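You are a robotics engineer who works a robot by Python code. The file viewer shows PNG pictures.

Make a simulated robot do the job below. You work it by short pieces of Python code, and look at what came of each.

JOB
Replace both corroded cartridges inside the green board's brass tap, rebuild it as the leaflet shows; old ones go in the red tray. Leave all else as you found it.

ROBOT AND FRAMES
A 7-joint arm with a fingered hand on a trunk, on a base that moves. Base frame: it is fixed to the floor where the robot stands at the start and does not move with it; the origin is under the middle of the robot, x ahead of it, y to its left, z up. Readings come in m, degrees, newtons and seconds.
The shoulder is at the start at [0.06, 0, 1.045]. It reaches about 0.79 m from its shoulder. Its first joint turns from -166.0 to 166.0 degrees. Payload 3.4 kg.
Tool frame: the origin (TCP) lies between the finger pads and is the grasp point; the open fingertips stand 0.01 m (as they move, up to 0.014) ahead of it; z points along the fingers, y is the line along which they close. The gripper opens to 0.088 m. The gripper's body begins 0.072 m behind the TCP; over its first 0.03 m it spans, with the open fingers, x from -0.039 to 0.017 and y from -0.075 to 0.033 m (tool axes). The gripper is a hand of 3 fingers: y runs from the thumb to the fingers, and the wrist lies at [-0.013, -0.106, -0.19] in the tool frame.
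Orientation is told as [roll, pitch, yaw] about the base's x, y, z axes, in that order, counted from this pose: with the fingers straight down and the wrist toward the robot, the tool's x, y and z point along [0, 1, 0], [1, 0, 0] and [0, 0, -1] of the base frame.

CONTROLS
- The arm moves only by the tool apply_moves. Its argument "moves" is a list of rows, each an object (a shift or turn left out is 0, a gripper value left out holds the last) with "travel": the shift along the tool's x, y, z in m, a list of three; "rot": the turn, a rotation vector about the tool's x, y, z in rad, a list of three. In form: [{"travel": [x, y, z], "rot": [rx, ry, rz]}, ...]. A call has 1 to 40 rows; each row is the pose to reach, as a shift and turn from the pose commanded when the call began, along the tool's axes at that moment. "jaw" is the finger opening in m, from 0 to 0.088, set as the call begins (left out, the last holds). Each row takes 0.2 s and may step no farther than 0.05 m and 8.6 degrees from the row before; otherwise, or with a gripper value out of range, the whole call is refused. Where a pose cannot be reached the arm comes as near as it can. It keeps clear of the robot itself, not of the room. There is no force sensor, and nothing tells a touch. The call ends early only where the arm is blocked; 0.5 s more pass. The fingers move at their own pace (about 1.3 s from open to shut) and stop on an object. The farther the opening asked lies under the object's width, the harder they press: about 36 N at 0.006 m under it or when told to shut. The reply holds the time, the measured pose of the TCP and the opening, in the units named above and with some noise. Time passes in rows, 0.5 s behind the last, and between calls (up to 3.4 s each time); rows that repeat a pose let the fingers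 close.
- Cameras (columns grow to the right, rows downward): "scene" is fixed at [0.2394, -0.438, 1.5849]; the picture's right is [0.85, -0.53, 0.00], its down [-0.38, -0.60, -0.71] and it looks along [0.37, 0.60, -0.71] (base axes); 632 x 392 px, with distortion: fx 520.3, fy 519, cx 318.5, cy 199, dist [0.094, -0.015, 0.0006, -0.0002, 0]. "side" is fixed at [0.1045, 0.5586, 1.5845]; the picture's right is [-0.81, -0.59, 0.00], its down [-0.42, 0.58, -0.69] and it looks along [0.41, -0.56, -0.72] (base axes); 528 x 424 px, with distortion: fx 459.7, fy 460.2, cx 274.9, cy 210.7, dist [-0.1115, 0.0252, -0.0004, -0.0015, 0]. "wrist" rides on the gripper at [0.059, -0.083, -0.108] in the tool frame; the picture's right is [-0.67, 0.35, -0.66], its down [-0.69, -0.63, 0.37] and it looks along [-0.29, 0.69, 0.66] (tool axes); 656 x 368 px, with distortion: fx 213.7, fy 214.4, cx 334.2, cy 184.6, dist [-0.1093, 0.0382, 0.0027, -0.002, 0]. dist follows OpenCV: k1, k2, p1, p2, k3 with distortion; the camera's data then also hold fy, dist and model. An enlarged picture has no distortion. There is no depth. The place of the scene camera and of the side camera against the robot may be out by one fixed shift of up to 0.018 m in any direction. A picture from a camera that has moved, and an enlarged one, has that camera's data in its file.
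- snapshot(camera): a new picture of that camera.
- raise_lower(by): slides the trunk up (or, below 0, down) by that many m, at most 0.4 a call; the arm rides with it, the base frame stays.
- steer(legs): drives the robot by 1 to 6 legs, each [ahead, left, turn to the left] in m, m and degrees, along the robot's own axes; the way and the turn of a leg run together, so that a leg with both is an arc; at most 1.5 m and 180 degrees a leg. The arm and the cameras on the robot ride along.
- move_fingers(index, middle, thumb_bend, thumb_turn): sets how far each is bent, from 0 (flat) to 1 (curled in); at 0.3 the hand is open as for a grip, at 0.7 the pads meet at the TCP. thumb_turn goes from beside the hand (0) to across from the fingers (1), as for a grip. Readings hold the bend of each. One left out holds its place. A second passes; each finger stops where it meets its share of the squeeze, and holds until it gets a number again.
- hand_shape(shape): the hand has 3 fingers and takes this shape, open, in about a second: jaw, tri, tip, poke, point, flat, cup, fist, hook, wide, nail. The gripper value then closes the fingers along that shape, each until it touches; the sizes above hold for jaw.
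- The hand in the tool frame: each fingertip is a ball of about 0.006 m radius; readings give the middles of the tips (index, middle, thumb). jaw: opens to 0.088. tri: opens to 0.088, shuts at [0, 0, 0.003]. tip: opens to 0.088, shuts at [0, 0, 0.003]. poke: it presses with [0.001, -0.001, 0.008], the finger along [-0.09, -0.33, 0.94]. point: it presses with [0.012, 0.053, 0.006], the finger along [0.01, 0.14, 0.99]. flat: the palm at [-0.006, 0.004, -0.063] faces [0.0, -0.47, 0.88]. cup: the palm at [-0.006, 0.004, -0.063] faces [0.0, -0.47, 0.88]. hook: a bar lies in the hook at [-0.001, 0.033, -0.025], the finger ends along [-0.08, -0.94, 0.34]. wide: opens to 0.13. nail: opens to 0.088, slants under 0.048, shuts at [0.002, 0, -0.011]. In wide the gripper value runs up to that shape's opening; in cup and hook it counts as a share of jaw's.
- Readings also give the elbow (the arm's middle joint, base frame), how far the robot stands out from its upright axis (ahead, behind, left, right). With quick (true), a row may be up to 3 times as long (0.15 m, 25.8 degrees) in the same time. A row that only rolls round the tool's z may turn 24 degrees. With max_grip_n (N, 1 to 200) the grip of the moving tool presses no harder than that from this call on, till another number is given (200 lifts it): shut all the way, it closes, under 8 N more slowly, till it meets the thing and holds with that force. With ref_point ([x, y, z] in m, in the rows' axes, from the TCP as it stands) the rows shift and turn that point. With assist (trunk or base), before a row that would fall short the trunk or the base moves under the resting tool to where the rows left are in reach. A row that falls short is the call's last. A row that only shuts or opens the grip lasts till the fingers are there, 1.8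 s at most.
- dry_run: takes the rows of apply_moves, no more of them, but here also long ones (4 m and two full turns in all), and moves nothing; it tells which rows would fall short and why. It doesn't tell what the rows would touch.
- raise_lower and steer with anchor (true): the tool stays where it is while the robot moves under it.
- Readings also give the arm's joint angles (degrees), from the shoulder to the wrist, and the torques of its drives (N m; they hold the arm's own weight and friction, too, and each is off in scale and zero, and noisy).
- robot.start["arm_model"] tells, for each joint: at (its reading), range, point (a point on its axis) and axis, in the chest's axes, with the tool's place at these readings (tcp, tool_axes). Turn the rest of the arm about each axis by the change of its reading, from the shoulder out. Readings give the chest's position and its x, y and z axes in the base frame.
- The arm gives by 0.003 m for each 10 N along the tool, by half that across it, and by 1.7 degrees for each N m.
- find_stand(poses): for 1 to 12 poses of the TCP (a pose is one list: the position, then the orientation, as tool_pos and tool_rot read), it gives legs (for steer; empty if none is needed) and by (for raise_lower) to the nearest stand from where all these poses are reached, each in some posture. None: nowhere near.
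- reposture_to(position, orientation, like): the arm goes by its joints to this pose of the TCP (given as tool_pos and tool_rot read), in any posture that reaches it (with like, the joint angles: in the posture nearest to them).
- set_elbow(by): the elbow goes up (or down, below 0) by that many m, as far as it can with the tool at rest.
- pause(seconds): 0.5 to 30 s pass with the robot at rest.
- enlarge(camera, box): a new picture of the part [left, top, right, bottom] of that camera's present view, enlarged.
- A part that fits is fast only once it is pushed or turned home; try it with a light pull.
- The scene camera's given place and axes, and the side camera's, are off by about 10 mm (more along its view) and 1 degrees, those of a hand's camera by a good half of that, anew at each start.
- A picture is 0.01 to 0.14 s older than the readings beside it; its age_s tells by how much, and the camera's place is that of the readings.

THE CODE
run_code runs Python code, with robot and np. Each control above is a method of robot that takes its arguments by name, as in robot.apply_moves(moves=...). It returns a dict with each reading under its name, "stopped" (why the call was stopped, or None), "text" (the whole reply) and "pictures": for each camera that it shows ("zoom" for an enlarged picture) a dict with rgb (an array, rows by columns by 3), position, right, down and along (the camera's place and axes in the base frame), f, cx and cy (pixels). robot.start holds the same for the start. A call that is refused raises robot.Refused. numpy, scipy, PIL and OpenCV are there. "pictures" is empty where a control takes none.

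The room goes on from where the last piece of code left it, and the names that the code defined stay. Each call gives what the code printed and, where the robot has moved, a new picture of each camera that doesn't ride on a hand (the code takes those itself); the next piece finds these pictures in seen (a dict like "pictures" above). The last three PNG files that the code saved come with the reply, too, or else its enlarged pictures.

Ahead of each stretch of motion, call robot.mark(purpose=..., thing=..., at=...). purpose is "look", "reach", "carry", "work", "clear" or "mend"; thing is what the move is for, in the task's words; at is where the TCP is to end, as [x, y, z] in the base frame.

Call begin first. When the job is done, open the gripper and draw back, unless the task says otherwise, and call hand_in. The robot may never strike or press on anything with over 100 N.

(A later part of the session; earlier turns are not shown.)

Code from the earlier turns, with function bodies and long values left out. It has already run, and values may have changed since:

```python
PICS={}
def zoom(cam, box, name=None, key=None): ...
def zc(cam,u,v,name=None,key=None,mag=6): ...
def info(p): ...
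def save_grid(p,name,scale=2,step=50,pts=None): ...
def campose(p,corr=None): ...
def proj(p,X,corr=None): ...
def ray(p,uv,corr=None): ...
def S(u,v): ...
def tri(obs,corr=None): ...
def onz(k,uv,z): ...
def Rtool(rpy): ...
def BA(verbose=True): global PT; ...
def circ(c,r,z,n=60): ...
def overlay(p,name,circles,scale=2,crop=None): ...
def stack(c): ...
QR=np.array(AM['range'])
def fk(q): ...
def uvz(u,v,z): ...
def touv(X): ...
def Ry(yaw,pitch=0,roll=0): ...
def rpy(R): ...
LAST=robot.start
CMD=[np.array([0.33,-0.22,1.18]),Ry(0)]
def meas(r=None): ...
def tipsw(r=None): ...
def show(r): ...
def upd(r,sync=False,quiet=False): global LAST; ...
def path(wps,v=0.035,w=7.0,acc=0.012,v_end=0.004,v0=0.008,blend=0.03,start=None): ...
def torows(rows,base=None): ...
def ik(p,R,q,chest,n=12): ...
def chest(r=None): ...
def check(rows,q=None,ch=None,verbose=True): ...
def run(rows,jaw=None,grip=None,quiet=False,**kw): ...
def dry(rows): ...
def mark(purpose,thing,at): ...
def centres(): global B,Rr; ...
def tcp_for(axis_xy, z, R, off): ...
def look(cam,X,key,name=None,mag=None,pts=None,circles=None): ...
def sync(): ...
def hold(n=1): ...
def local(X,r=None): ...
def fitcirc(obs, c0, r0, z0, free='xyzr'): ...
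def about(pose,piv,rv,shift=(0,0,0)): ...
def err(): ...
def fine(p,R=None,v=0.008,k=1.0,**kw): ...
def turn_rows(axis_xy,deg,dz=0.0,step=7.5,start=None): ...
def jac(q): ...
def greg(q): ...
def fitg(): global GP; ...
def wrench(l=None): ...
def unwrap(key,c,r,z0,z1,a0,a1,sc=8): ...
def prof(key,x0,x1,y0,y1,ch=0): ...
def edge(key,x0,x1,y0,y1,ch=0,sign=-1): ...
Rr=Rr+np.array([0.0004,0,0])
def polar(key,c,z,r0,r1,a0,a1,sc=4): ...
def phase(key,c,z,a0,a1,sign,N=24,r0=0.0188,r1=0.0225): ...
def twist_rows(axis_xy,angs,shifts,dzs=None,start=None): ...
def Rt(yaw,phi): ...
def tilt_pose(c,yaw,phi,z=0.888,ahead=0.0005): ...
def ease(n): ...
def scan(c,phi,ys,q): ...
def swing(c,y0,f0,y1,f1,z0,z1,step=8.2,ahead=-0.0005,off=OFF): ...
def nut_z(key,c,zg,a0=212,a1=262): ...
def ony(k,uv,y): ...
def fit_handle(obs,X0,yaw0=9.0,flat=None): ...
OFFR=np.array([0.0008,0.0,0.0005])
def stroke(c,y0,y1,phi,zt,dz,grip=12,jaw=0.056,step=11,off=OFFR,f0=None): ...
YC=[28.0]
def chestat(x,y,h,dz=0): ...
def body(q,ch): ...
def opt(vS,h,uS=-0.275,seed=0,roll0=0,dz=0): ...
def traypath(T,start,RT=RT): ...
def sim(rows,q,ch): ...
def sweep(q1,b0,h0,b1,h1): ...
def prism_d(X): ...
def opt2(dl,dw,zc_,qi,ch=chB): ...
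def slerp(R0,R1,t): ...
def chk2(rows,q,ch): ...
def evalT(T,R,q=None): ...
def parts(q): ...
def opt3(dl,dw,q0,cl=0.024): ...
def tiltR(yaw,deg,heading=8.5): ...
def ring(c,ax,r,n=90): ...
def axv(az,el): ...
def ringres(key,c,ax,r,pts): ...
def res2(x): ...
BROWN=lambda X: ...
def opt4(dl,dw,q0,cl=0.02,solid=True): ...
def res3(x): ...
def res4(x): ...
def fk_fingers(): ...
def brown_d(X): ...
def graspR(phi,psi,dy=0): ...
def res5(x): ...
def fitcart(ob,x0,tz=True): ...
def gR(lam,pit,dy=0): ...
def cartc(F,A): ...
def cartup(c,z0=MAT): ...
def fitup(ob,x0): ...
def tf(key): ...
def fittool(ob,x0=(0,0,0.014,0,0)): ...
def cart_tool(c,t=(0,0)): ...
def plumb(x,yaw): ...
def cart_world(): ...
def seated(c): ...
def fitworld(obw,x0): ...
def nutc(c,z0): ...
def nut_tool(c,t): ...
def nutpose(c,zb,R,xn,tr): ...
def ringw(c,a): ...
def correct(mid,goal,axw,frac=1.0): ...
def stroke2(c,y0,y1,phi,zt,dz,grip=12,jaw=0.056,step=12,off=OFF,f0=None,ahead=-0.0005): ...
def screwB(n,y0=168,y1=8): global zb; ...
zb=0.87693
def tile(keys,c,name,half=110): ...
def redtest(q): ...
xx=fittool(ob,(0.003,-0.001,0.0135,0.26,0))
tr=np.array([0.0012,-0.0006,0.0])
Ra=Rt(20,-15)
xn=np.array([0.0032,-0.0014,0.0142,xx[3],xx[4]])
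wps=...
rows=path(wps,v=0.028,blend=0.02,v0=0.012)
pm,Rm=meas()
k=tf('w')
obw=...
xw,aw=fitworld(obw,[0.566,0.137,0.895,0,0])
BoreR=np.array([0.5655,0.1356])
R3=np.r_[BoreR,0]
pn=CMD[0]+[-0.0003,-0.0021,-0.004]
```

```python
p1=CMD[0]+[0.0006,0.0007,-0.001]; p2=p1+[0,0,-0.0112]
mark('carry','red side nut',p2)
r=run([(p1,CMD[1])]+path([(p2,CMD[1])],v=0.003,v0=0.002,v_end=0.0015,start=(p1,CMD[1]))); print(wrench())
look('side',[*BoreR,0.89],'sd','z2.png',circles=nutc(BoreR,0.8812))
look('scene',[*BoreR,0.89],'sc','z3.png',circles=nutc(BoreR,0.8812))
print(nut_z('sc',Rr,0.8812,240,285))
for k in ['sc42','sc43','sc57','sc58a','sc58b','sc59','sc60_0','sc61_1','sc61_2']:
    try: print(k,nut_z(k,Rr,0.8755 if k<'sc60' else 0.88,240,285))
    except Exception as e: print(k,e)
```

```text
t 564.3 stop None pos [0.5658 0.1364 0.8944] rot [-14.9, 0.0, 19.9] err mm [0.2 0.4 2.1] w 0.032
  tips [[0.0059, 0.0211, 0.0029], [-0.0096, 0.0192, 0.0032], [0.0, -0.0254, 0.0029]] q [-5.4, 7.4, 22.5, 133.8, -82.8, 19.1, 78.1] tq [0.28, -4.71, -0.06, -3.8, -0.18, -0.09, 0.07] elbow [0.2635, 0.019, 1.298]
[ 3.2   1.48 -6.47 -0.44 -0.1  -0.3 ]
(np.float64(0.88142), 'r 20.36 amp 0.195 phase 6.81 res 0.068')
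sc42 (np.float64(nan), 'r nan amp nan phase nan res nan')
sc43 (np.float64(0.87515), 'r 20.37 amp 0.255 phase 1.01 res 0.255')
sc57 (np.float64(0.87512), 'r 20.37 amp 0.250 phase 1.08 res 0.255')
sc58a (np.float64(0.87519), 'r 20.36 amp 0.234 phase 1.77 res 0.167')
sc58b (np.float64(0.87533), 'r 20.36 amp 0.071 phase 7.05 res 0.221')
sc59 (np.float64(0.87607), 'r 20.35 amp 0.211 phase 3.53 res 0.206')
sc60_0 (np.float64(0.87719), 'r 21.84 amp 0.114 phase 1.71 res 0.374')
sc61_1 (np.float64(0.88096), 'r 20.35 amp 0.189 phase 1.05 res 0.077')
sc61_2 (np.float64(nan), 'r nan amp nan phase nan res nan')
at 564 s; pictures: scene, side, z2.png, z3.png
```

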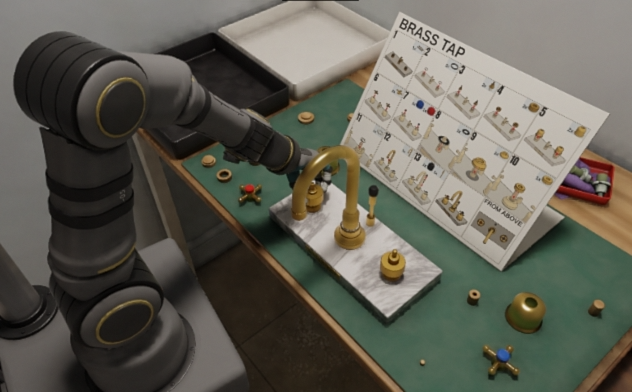

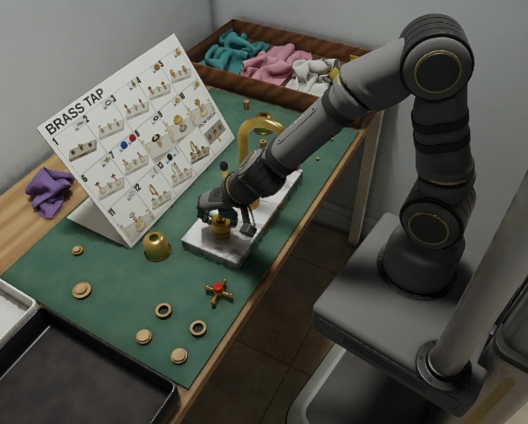

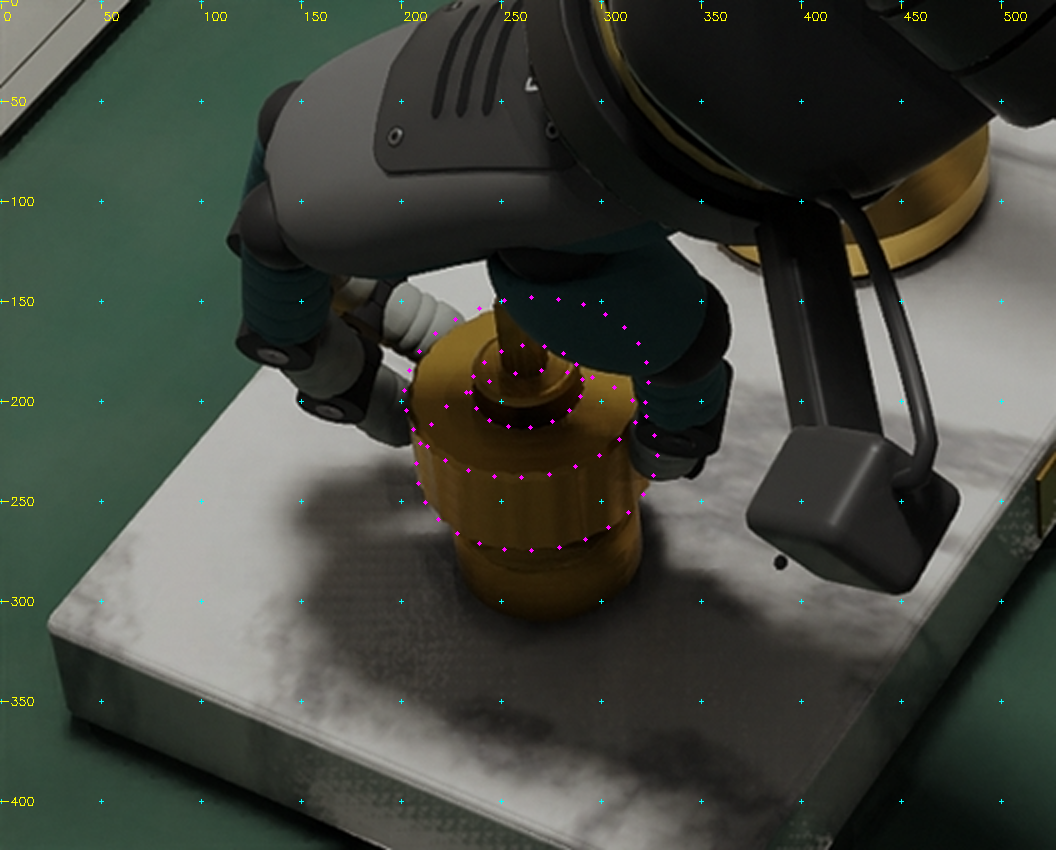

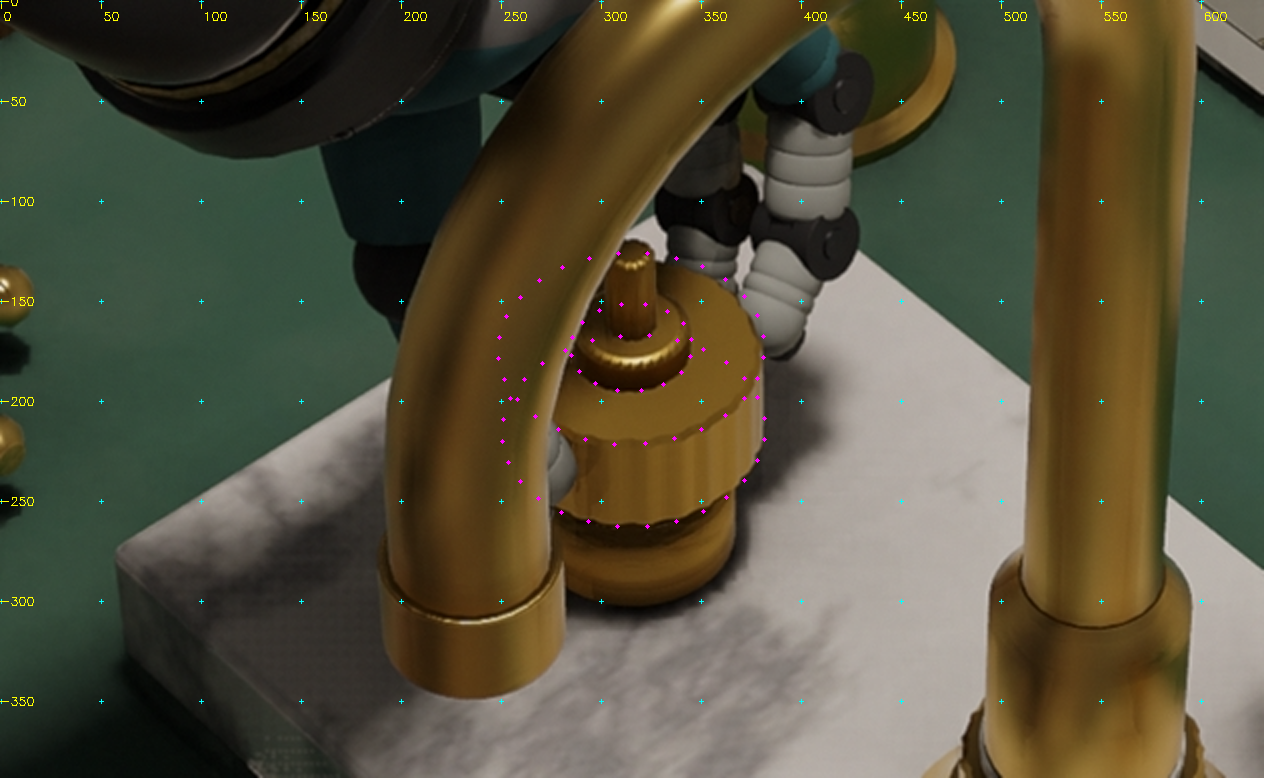

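```python
pm,Rm=meas(); piv=(pm+Rm@xn[:3])[:2]; print(piv)
n=int(np.ceil(165/12))+1; e=ease(n)
rows=twist_rows(piv,list(e*-165),[0]*n,dzs=list(-0.0005*e)); q,b,_=check(rows)
assert b['spout'][0]>0.015
mark('work','red side nut',rows[-1][0])
r=run(rows,quick=True); YC[0]=-145; print(wrench())
look('side',[*BoreR,0.89],'sd','z2.png',circles=nutc(BoreR,0.8808))
look('scene',[*BoreR,0.89],'sc','z3.png',circles=nutc(BoreR,0.8808))
print(nut_z('sc',Rr,0.8808,240,285))
```

```text
[0.5647 0.1354]
rows 15 clear {'spout': (0.024, 14, 14), 'leaf': (0.074, 12, 9), 'knob': (0.041, 8, 3)} ikerr 0.0 q [-10.  47.  14.  73.  -5. 100. 164.] elbow [0.4082 0.0469 1.1988]
t 567.7 stop None pos [0.5635 0.134  0.8948] rot [-15.1, -0.1, -144.7] err mm [-0.2  0.2  3. ] w 0.0318
  tips [[0.0045, 0.0211, 0.0027], [-0.0096, 0.0192, 0.0032], [-0.0003, -0.0256, 0.0023]] q [-9.8, 47.4, 14.3, 72.2, -5.8, 101.2, 164.1] tq [1.85, -11.33, -0.62, -4.7, -0.62, -0.12, 0.21] elbow [0.4068, 0.0454, 1.1965]
[ 3.99 -1.86 -1.95  0.18  0.58 -0.34]
(np.float64(0.88066), 'r 20.37 amp 0.178 phase 7.47 res 0.092')
at 568 s; pictures: scene, side, z2.png, z3.png
```

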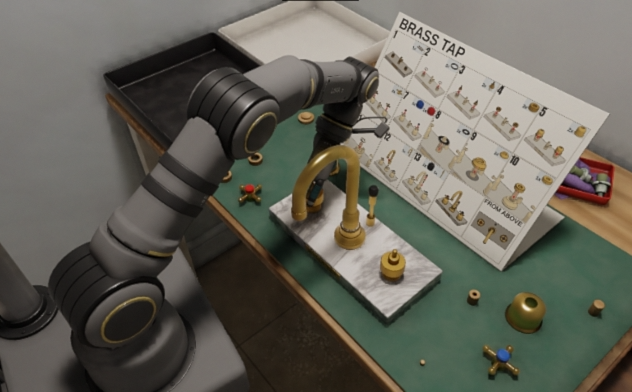

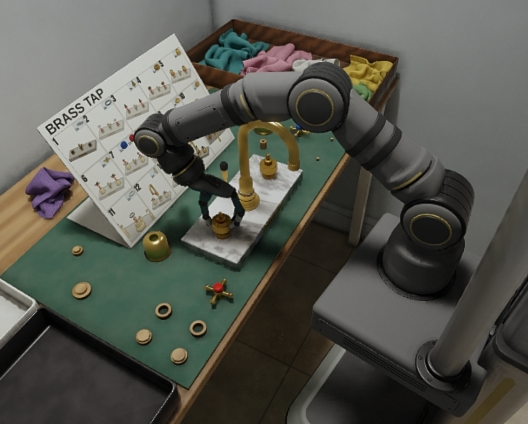

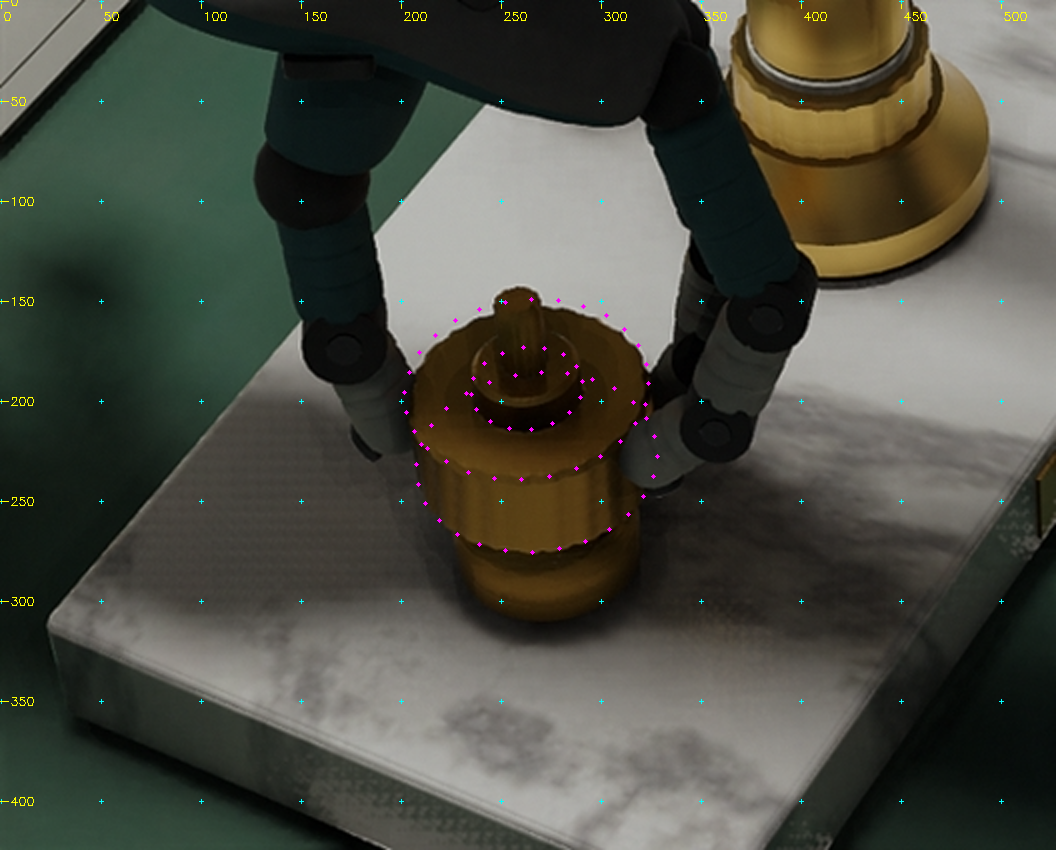

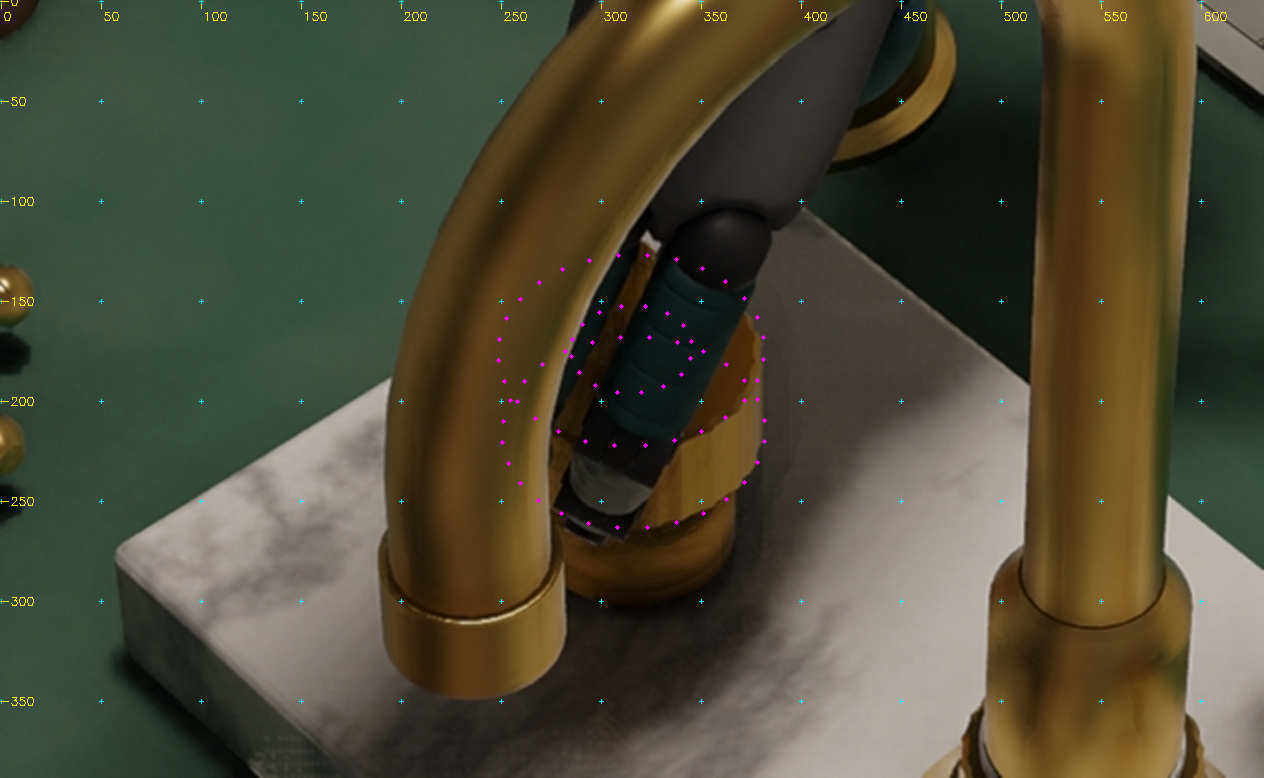

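```python
def screwR(n,y0=20,y1=-145):
    global zb
    for i in range(n):
        mark('work','red side nut',[*BoreR,zb+0.012])
        dz=-0.0015*(y0-y1)/360
        stroke2(R3,y0,y1,-15,zb+0.0126,dz-0.0002,off=OFFR)
        look('scene',[*BoreR,0.89],'sc'); z=nut_z('sc',Rr,zb+dz,252,292); print('NUT',z,'expected',round(zb+dz,5)); zb=zb+dz
        if not abs(z[0]-zb)<0.0005 or LAST['stopped']: print('off course'); break
OFFR=np.array([0.0010,0.0001,0.0003])
zb=0.8807
screwR(4)
look('side',[*BoreR,0.89],'sd','z2.png',circles=nutc(BoreR,zb))
look('scene',[*BoreR,0.89],'sc','z3.png',circles=nutc(BoreR,zb))
```

```text
t 577.0 e0 [0.0003 0.0001 0.0015] e1 [-0.0006  0.0012  0.0004] w 0.0328 [ 4.37 -0.99  1.64  0.14  0.52 -0.3 ] [-0.0189 -0.0152  0.8882 -0.0245 -0.0026  0.8926  0.0185  0.014   0.8894] [ -9.  48.  16.  72.  -6. 101. 165.]
NUT (np.float64(0.87973), 'r 20.38 amp 0.138 phase 14.11 res 0.205') expected 0.88001
t 586.2 e0 [ 0.0003 -0.0002  0.0004] e1 [ 0.001  -0.0015  0.0009] w 0.0337 [ 4.3   2.64  1.33  0.24  0.46 -0.34] [-0.0154 -0.018   0.8885 -0.0233 -0.0064  0.8916  0.0209  0.0119  0.8896] [-10.  48.  14.  72.  -6. 101. 165.]
NUT (np.float64(0.87909), 'r 20.37 amp 0.269 phase 2.20 res 0.159') expected 0.87933
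t 595.1 e0 [0.0011 0.0006 0.0016] e1 [-0.0004  0.0001  0.0015] w 0.0317 [ 4.44  0.36 -1.56  0.1   0.71 -0.3 ] [-0.0181 -0.016   0.8867 -0.0235 -0.0043  0.8914  0.0183  0.0132  0.8904] [-10.  48.  15.  72.  -6. 101. 165.]
NUT (np.float64(0.87862), 'r 20.36 amp 0.193 phase 5.04 res 0.214') expected 0.87864
t 604.3 e0 [-0.0003  0.0003 -0.0006] e1 [0.0002 0.0017 0.0011] w 0.0317 [-0.17 -2.49  0.74  0.42 -0.14 -0.34] [-0.0177 -0.0161  0.8873 -0.0238 -0.0022  0.8911  0.0176  0.0148  0.8889] [-10.  48.  14.  72.  -6. 101. 164.]
NUT (np.float64(0.8778), 'r 20.37 amp 0.276 phase 2.27 res 0.153') expected 0.87795
at 604 s; pictures: scene, side, z2.png, z3.png
```

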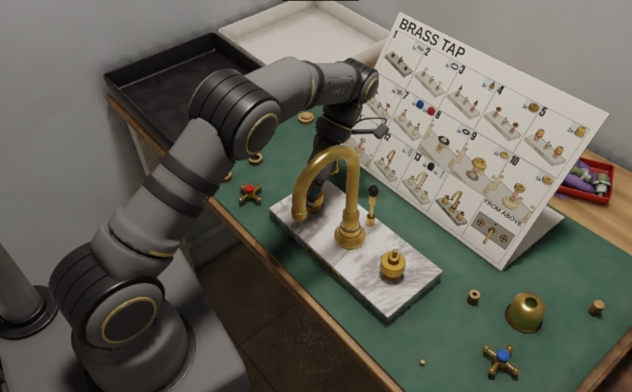

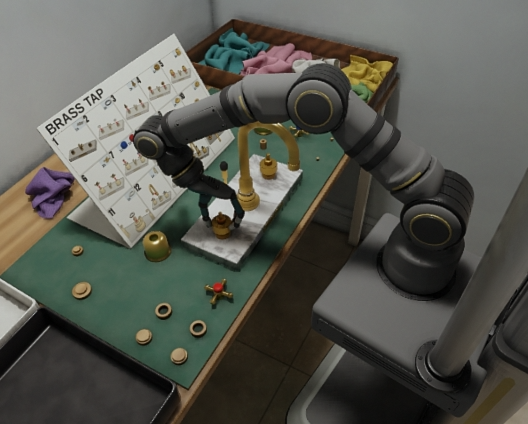

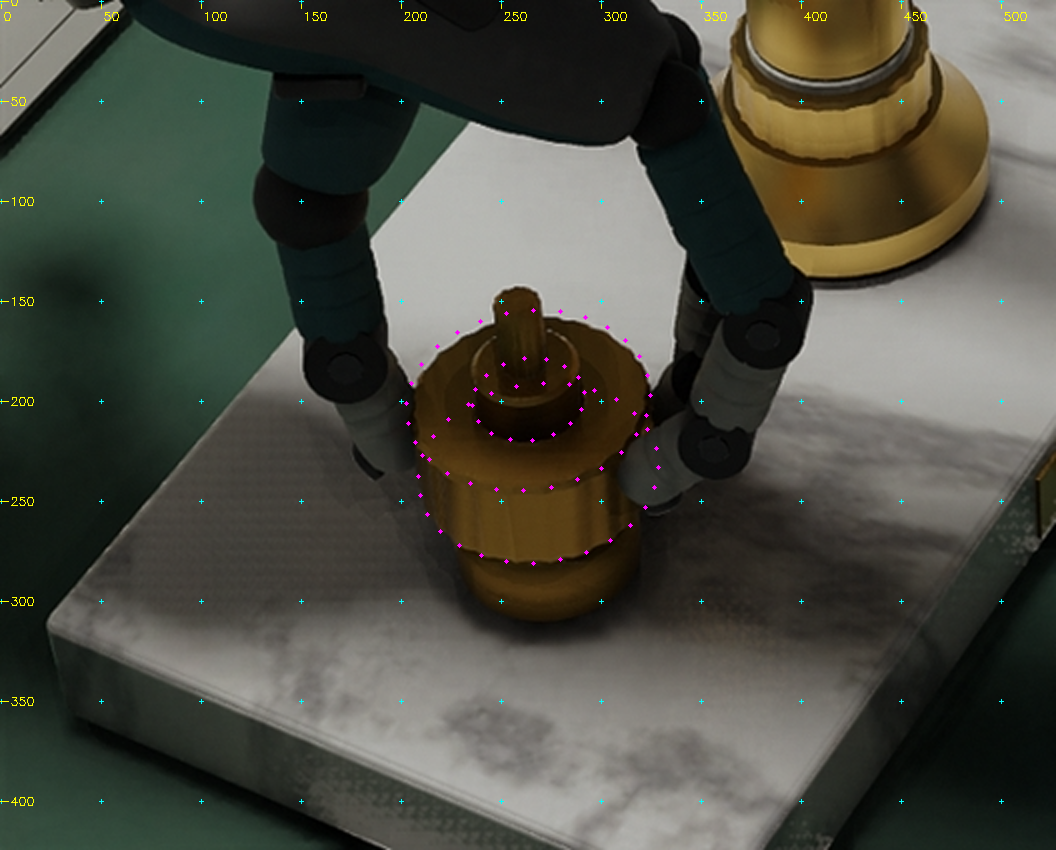

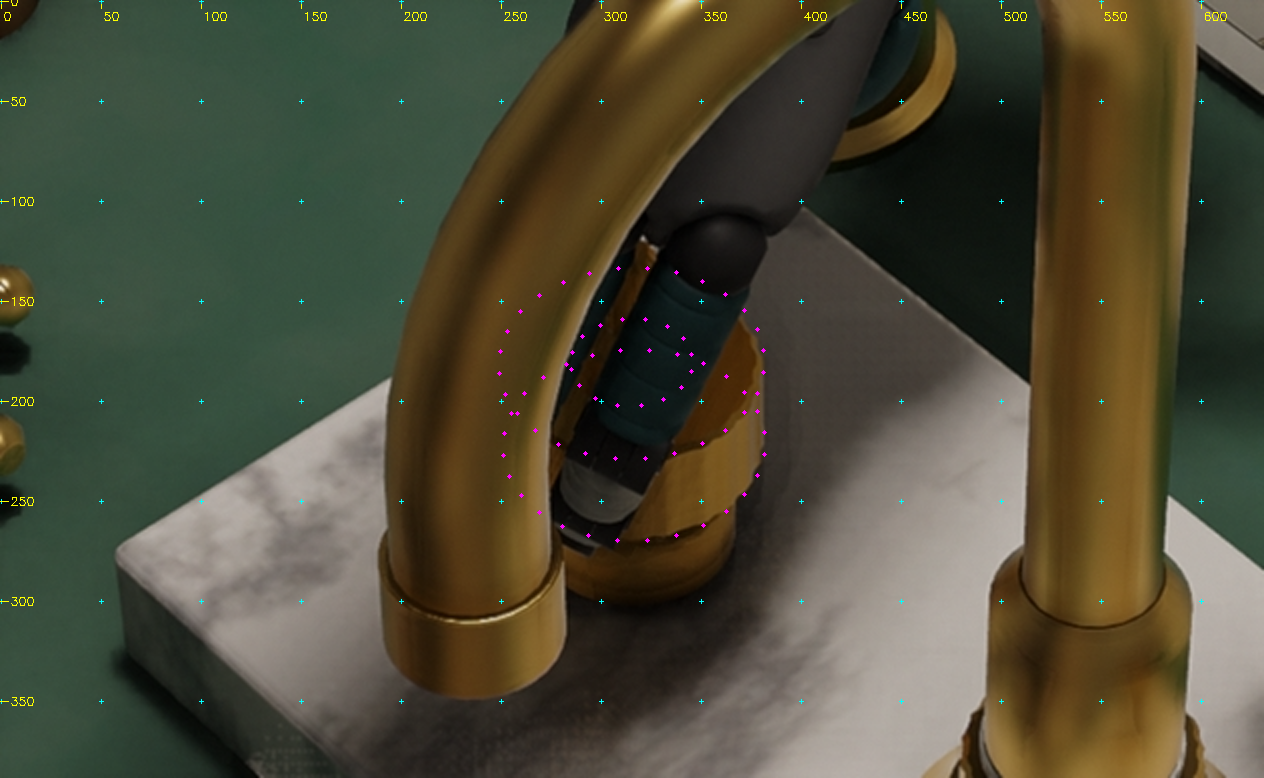

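```python
screwR(3); screwR(1,20,-135)
look('side',[*BoreR,0.89],'sd','z2.png',circles=nutc(BoreR,zb))
look('scene',[*BoreR,0.89],'sc','z3.png',circles=nutc(BoreR,zb))
r1=swing(R3,-135,-15,26,-55,CMD[0][2],0.8855,step=8,ahead=-0.0015,off=OFFR)
r2=swing(R3,26,-55,-40,-55,0.8855,0.8852,step=6,ahead=-0.0015,off=OFFR)
check(r1+r2); print(sim(r1+r2,np.array(LAST['joint angles']),chest())[::3])
```

```text
t 613.9 e0 [0.001  0.0003 0.0007] e1 [-0.0016 -0.0003  0.0001] w 0.0331 [ 5.61  5.69  1.08  0.01  0.73 -0.24] [-0.0183 -0.0162  0.8855 -0.0255 -0.0045  0.8897  0.018   0.0141  0.8882] [-10.  48.  14.  72.  -6. 101. 165.]
NUT (np.float64(0.87716), 'r 20.37 amp 0.259 phase 3.04 res 0.269') expected 0.87726
t 623.5 e0 [ 0.0002 -0.0016  0.0003] e1 [-0.002   0.0006  0.0012] w 0.0313 [ 0.55 -1.51 -0.46  0.31 -0.12 -0.27] [-0.0189 -0.0164  0.885  -0.0265 -0.0026  0.8895  0.0169  0.0145  0.8881] [ -9.  48.  15.  72.  -6. 101. 165.]
NUT (np.float64(0.87635), 'r 20.37 amp 0.268 phase 3.05 res 0.249') expected 0.87658
t 633.1 e0 [-0.     -0.0003 -0.0012] e1 [-0.0001  0.0005 -0.0006] w 0.0322 [ 0.92 -0.02  2.39  0.4  -0.03 -0.33] [-0.0164 -0.0175  0.8832 -0.0254 -0.0046  0.8874  0.0182  0.0142  0.8845] [ -9.  48.  16.  72.  -7. 101. 165.]
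NUT (np.float64(0.8758), 'r 20.36 amp 0.013 phase 11.94 res 0.293') expected 0.87589
t 642.4 e0 [0.0001 0.0004 0.0008] e1 [-0.0008 -0.0004  0.0001] w 0.0329 [ 2.34  0.54  2.68  0.24  0.35 -0.42] [-0.013  -0.0196  0.8834 -0.024  -0.0097  0.8863  0.0145  0.0167  0.8859] [-11.  48.  17.  72. -12. 101. 159.]
NUT (np.float64(0.87441), 'r 20.84 amp 0.693 phase 5.54 res 0.508') expected 0.87524
off course
rows 34 clear {'spout': (0.026, 3, 3), 'leaf': (0.062, 3, 9), 'knob': (0.038, 6, 3)} ikerr 0.0 q [-26.  57.  21.  74. -59. 106.  80.] elbow [0.4038 0.1152 1.1637]
[[ -11.   49.   17.   72.  -14.  101.  155.    0.]
 [ -13.   50.   19.   71.  -25.  103.  136.    0.]
 [ -16.   50.   22.   73.  -36.  102.  119.    0.]
 [ -18.   48.   23.   79.  -47.   98.  103.    0.]
 [ -20.   44.   25.   89.  -58.   91.   91.    0.]
 [ -21.   39.   26.  102.  -70.   83.   84.    0.]
 [ -22.   32.   27.  117.  -85.   73.   80.    0.]
 [ -22.   27.   26.  130. -102.   66.   82.    0.]
 [ -24.   33.   26.  119.  -89.   75.   80.    0.]
 [ -26.   42.   25.  103.  -76.   86.   78.    0.]
 [ -26.   50.   23.   88.  -67.   97.   79.    0.]
 [ -26.   57.   21.   74.  -59.  106.   80.    0.]]
at 642 s; pictures: scene, side, z2.png, z3.png
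```

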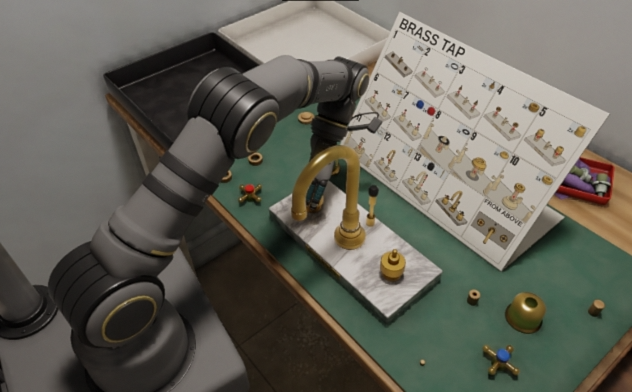

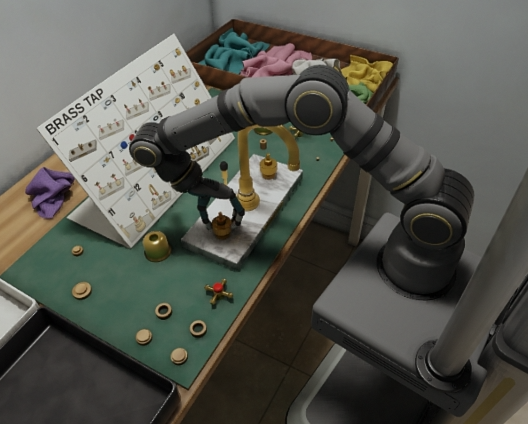

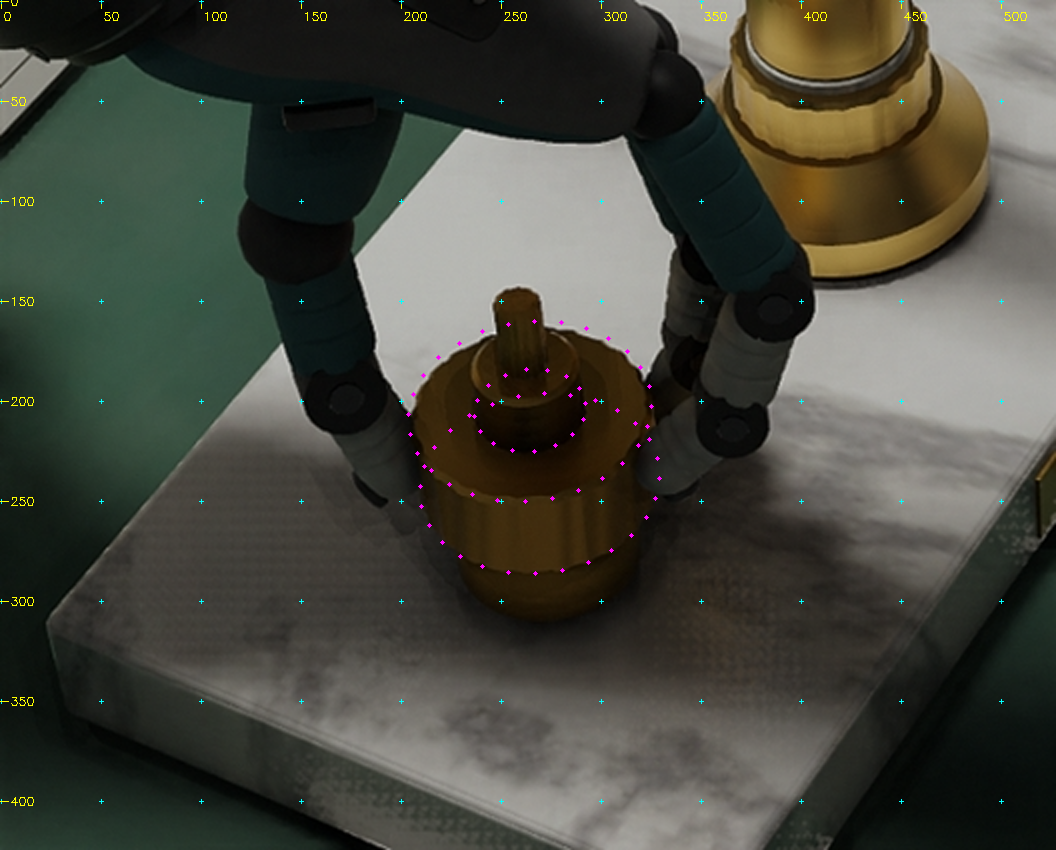

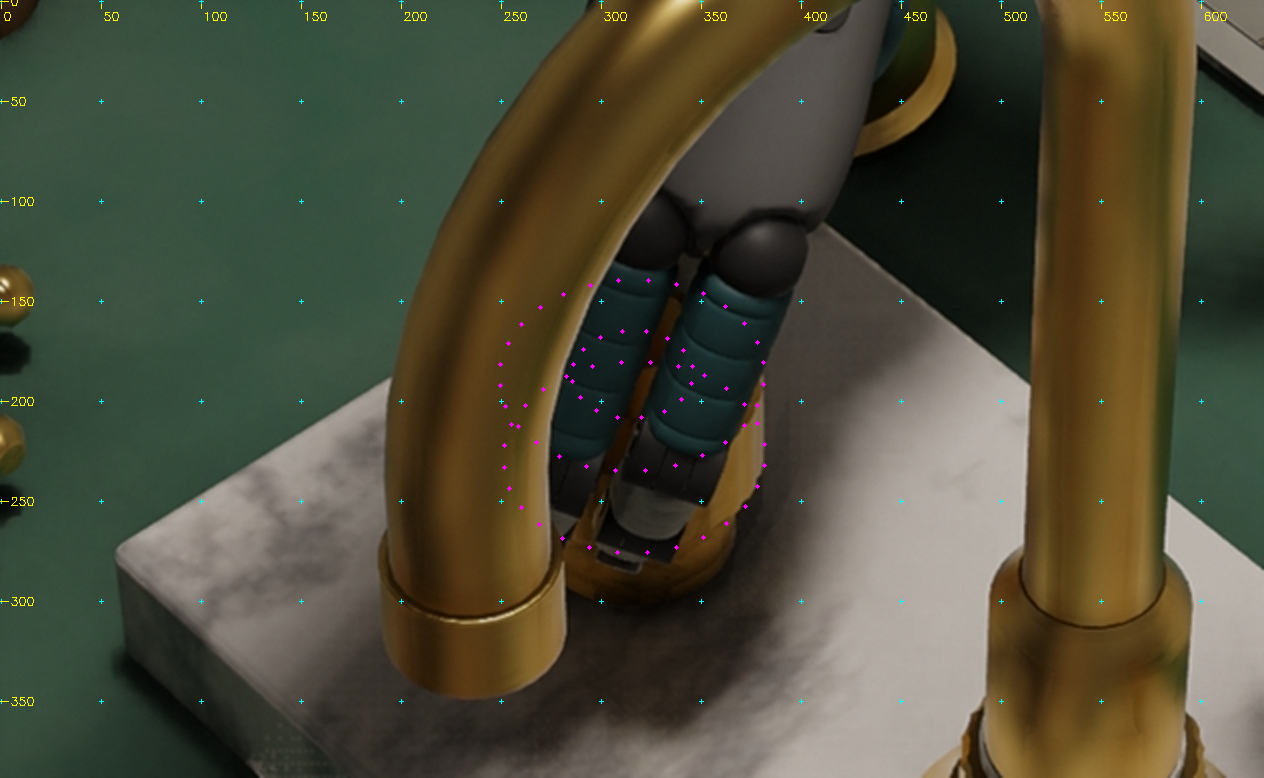

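```python
mark('work','red side nut',[*BoreR,0.8855])
rows=hold()+swing(R3,-135,-15,22,-53,CMD[0][2],0.8855,step=12,ahead=-0.0015,off=OFFR)
run(rows,jaw=0.06,quick=True); YC[0]=22
look('scene',[*BoreR,0.89],'sa','z3.png',circles=nutc(BoreR,0.8753),pts=tipsw()); print(nut_z('sa',Rr,0.8753,240,285))
pm,Rm=meas(); look('wrist',pm,'wa','z1.png',mag=3,circles=nutc(BoreR,0.8753)); print(np.round(tipsw()-R3,4))
look('side',[*BoreR,0.89],'sd','z2.png',circles=nutc(BoreR,0.8753),pts=tipsw())
```

```text
t 647.3 stop None pos [0.5637 0.1364 0.8863] rot [-53.0, 0.0, 22.0] err mm [-0.2 -0.5  1.1] w 0.0601
  tips [[0.0051, 0.0356, 0.0027], [-0.0087, 0.0359, 0.0029], [0.0, -0.0367, 0.0034]] q [-22.3, 26.4, 25.7, 128.0, -97.0, 65.6, 81.3] tq [0.38, -8.51, 0.75, -3.07, -0.36, 0.46, 0.02] elbow [0.3264, 0.0701, 1.2638]
(np.float64(0.87553), 'r 20.36 amp 0.151 phase 8.03 res 0.218')
[[ 0.0309  0.015   0.8806]
 [ 0.0343  0.0072  0.8915]
 [-0.0348 -0.0155  0.8843]]
at 647 s; pictures: scene, side, z3.png, z1.png, z2.png
```

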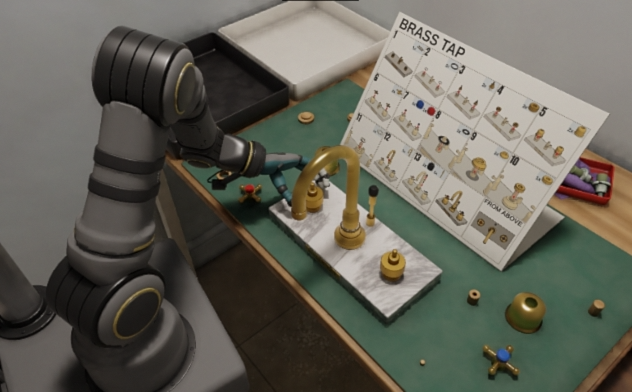

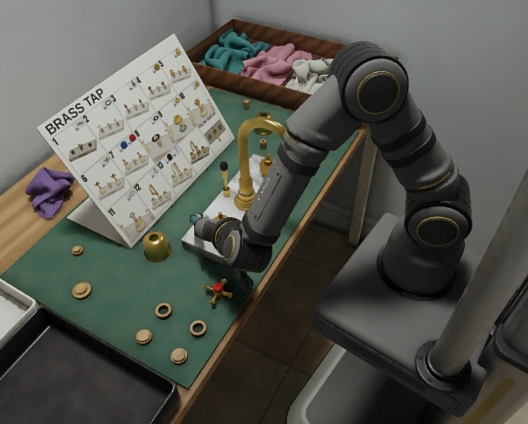

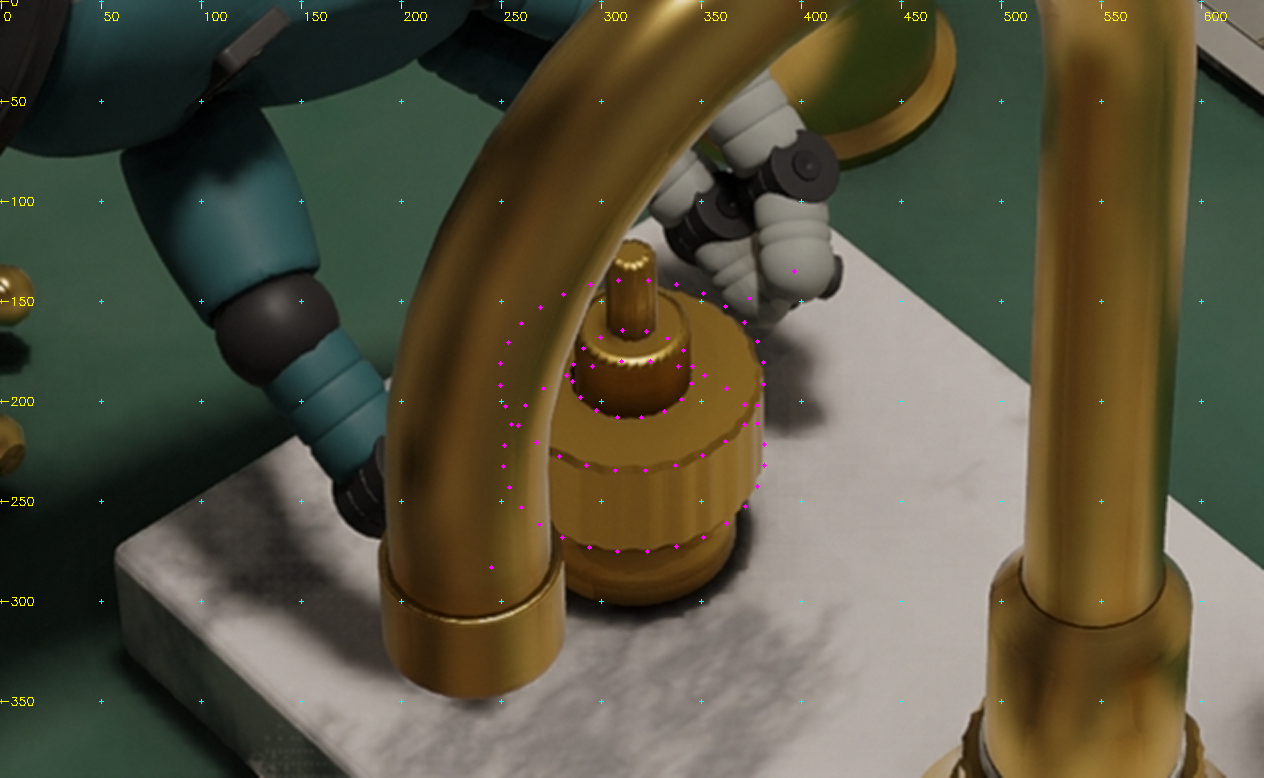

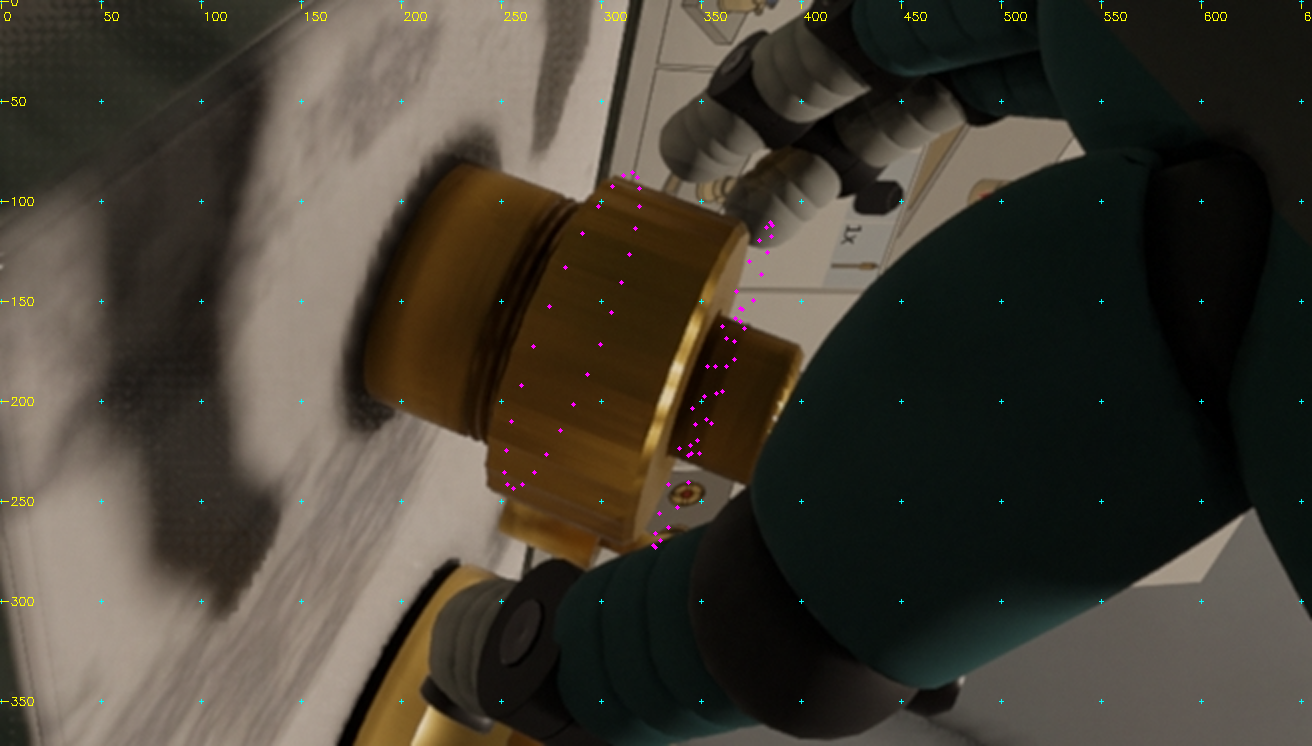

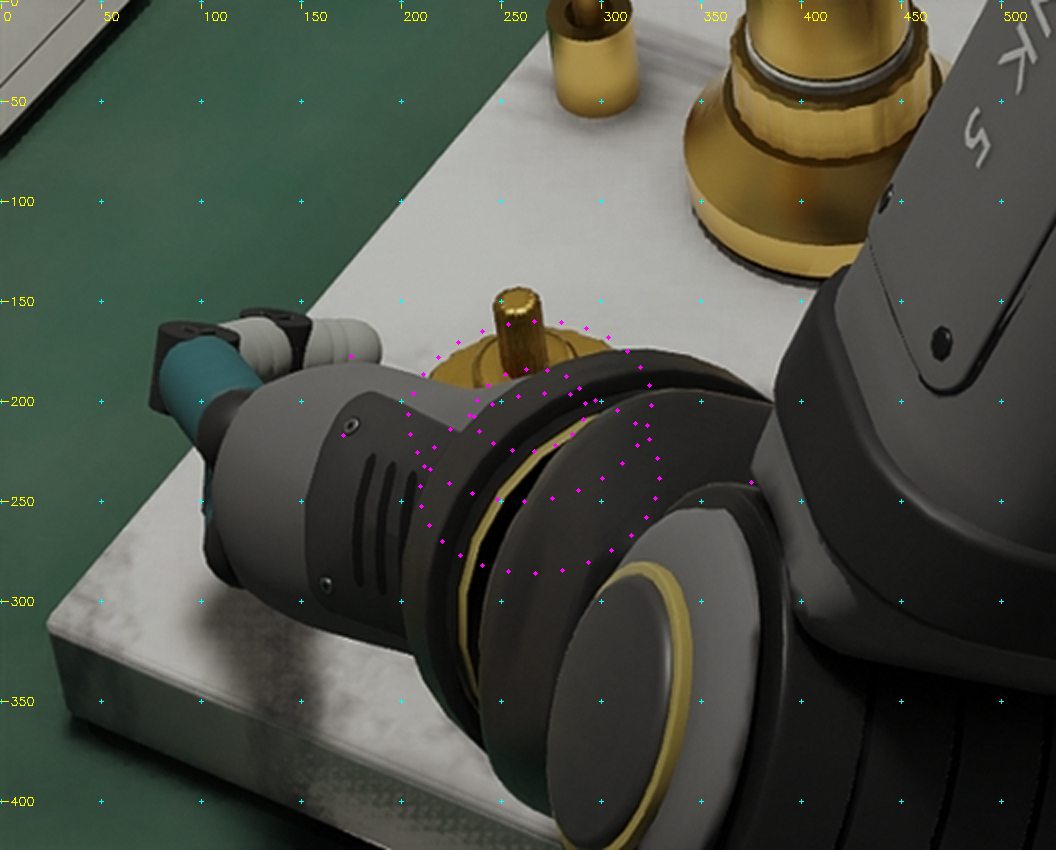

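```python
for k in ['sc43','sc57','sc58a','sc58b','sa']:
    print(k,nut_z(k,Rr,0.8753,222,270),nut_z(k,Rr,0.8753,235,270))
tile(['sc43','sc57','sa'],[*BoreR,0.88],'z1.png')
```

```text
sc43 (np.float64(0.87538), 'r 20.36 amp 0.208 phase 2.92 res 0.078') (np.float64(0.87531), 'r 20.36 amp 0.229 phase 2.67 res 0.064')
sc57 (np.float64(0.87534), 'r 20.36 amp 0.201 phase 2.95 res 0.071') (np.float64(0.87528), 'r 20.36 amp 0.213 phase 2.70 res 0.060')
sc58a (np.float64(0.87533), 'r 20.36 amp 0.199 phase 2.87 res 0.069') (np.float64(0.87527), 'r 20.36 amp 0.219 phase 2.63 res 0.058')
sc58b (np.float64(0.87559), 'r 20.36 amp 0.219 phase 7.52 res 0.099') (np.float64(0.87557), 'r 20.36 amp 0.231 phase 6.94 res 0.074')
sa (np.float64(0.87571), 'r 20.36 amp 0.246 phase 7.22 res 0.076') (np.float64(0.87566), 'r 20.36 amp 0.267 phase 7.74 res 0.025')
at 647 s; pictures: z1.png
```

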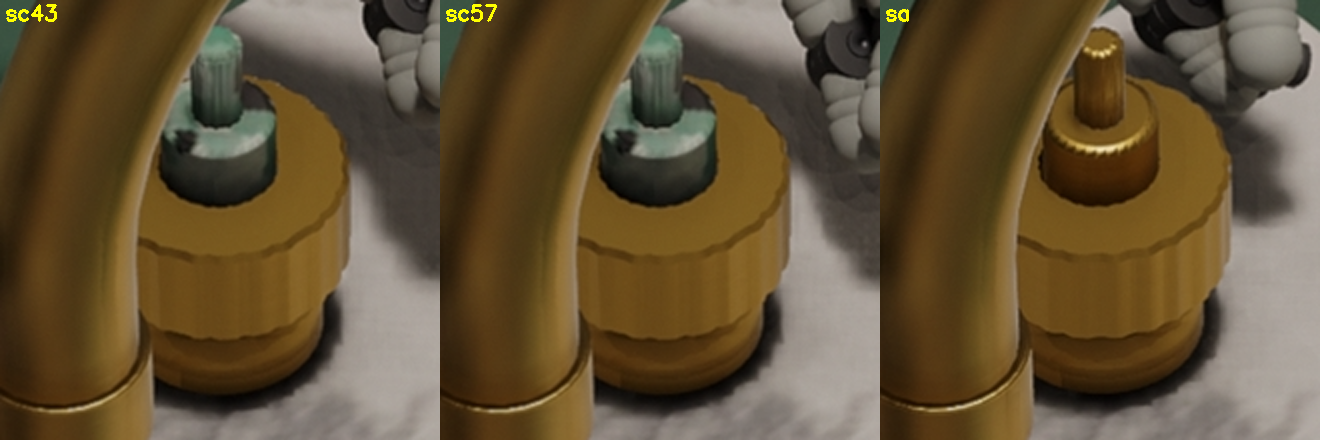

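```python
print(QR)
rows=swing(R3,22,-53,28,-53,CMD[0][2]+OFFR[2],0.8838,step=6,ahead=-0.0015,off=OFFR)
run(rows,quiet=True)
run(hold(),jaw=0.0,grip=200); print(wrench(),np.round(tipsw()-R3,4))
r2=swing(R3,28,-53,-10,-53,0.8838,0.8837,step=5,ahead=-0.0015,off=OFFR)
run(r2); YC[0]=-10; print(wrench(),np.round(tipsw()-R3,4))
look('scene',[*BoreR,0.89],'sb','z3.png',circles=nutc(BoreR,0.8753),pts=tipsw()); print(nut_z('sb',Rr,0.8753,235,270))
pm,Rm=meas(); look('wrist',pm,'wb','z1.png',mag=3)
look('side',[0.5,0.24,0.88],'sd','z2.png',mag=4)
```

```text
[[-164.  164.]
 [ -84.  118.]
 [-147.  147.]
 [   2.  147.]
 [-164.  164.]
 [-115.  115.]
 [-172.  172.]]
t 650.4 stop None pos [0.5638 0.1364 0.8825] rot [-52.9, 0.2, 27.9] err mm [ 0.  -0.4 -1. ] w 0.0263
  tips [[0.0032, 0.0214, 0.0034], [-0.0106, 0.0229, 0.0034], [-0.0001, -0.023, 0.0023]] q [-21.4, 24.3, 25.2, 132.1, -103.4, 61.8, 83.0] tq [0.51, -9.36, 0.65, -3.59, -0.64, 0.83, 0.02] elbow [0.3221, 0.0656, 1.2711]
[-1.66 -1.9   2.03 -0.02 -0.47  0.31] [[ 0.0176  0.0101  0.8778]
 [ 0.0228  0.0035  0.8888]
 [-0.0211 -0.0116  0.8813]]
t 652.6 stop None pos [0.5652 0.1367 0.8824] rot [-53.0, 0.1, -9.5] err mm [ 0.4 -0.3 -1. ] w 0.0259
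  tips [[0.0032, 0.0214, 0.0034], [-0.0105, 0.0209, 0.0033], [-0.0021, -0.0222, 0.0032]] q [-24.7, 41.5, 25.2, 102.6, -74.7, 85.9, 79.3] tq [-0.63, -11.06, 1.51, -4.11, -0.12, 0.88, 0.14] elbow [0.3691, 0.0948, 1.2191]
[-2.35  2.71  0.93 -0.66  0.   -0.66] [[ 0.0207 -0.0032  0.8778]
 [ 0.0188 -0.0112  0.8888]
 [-0.0228  0.001   0.8822]]
(np.float64(0.8756), 'r 20.36 amp 0.225 phase 6.42 res 0.068')
at 653 s; pictures: scene, side, z3.png, z1.png, z2.png
```

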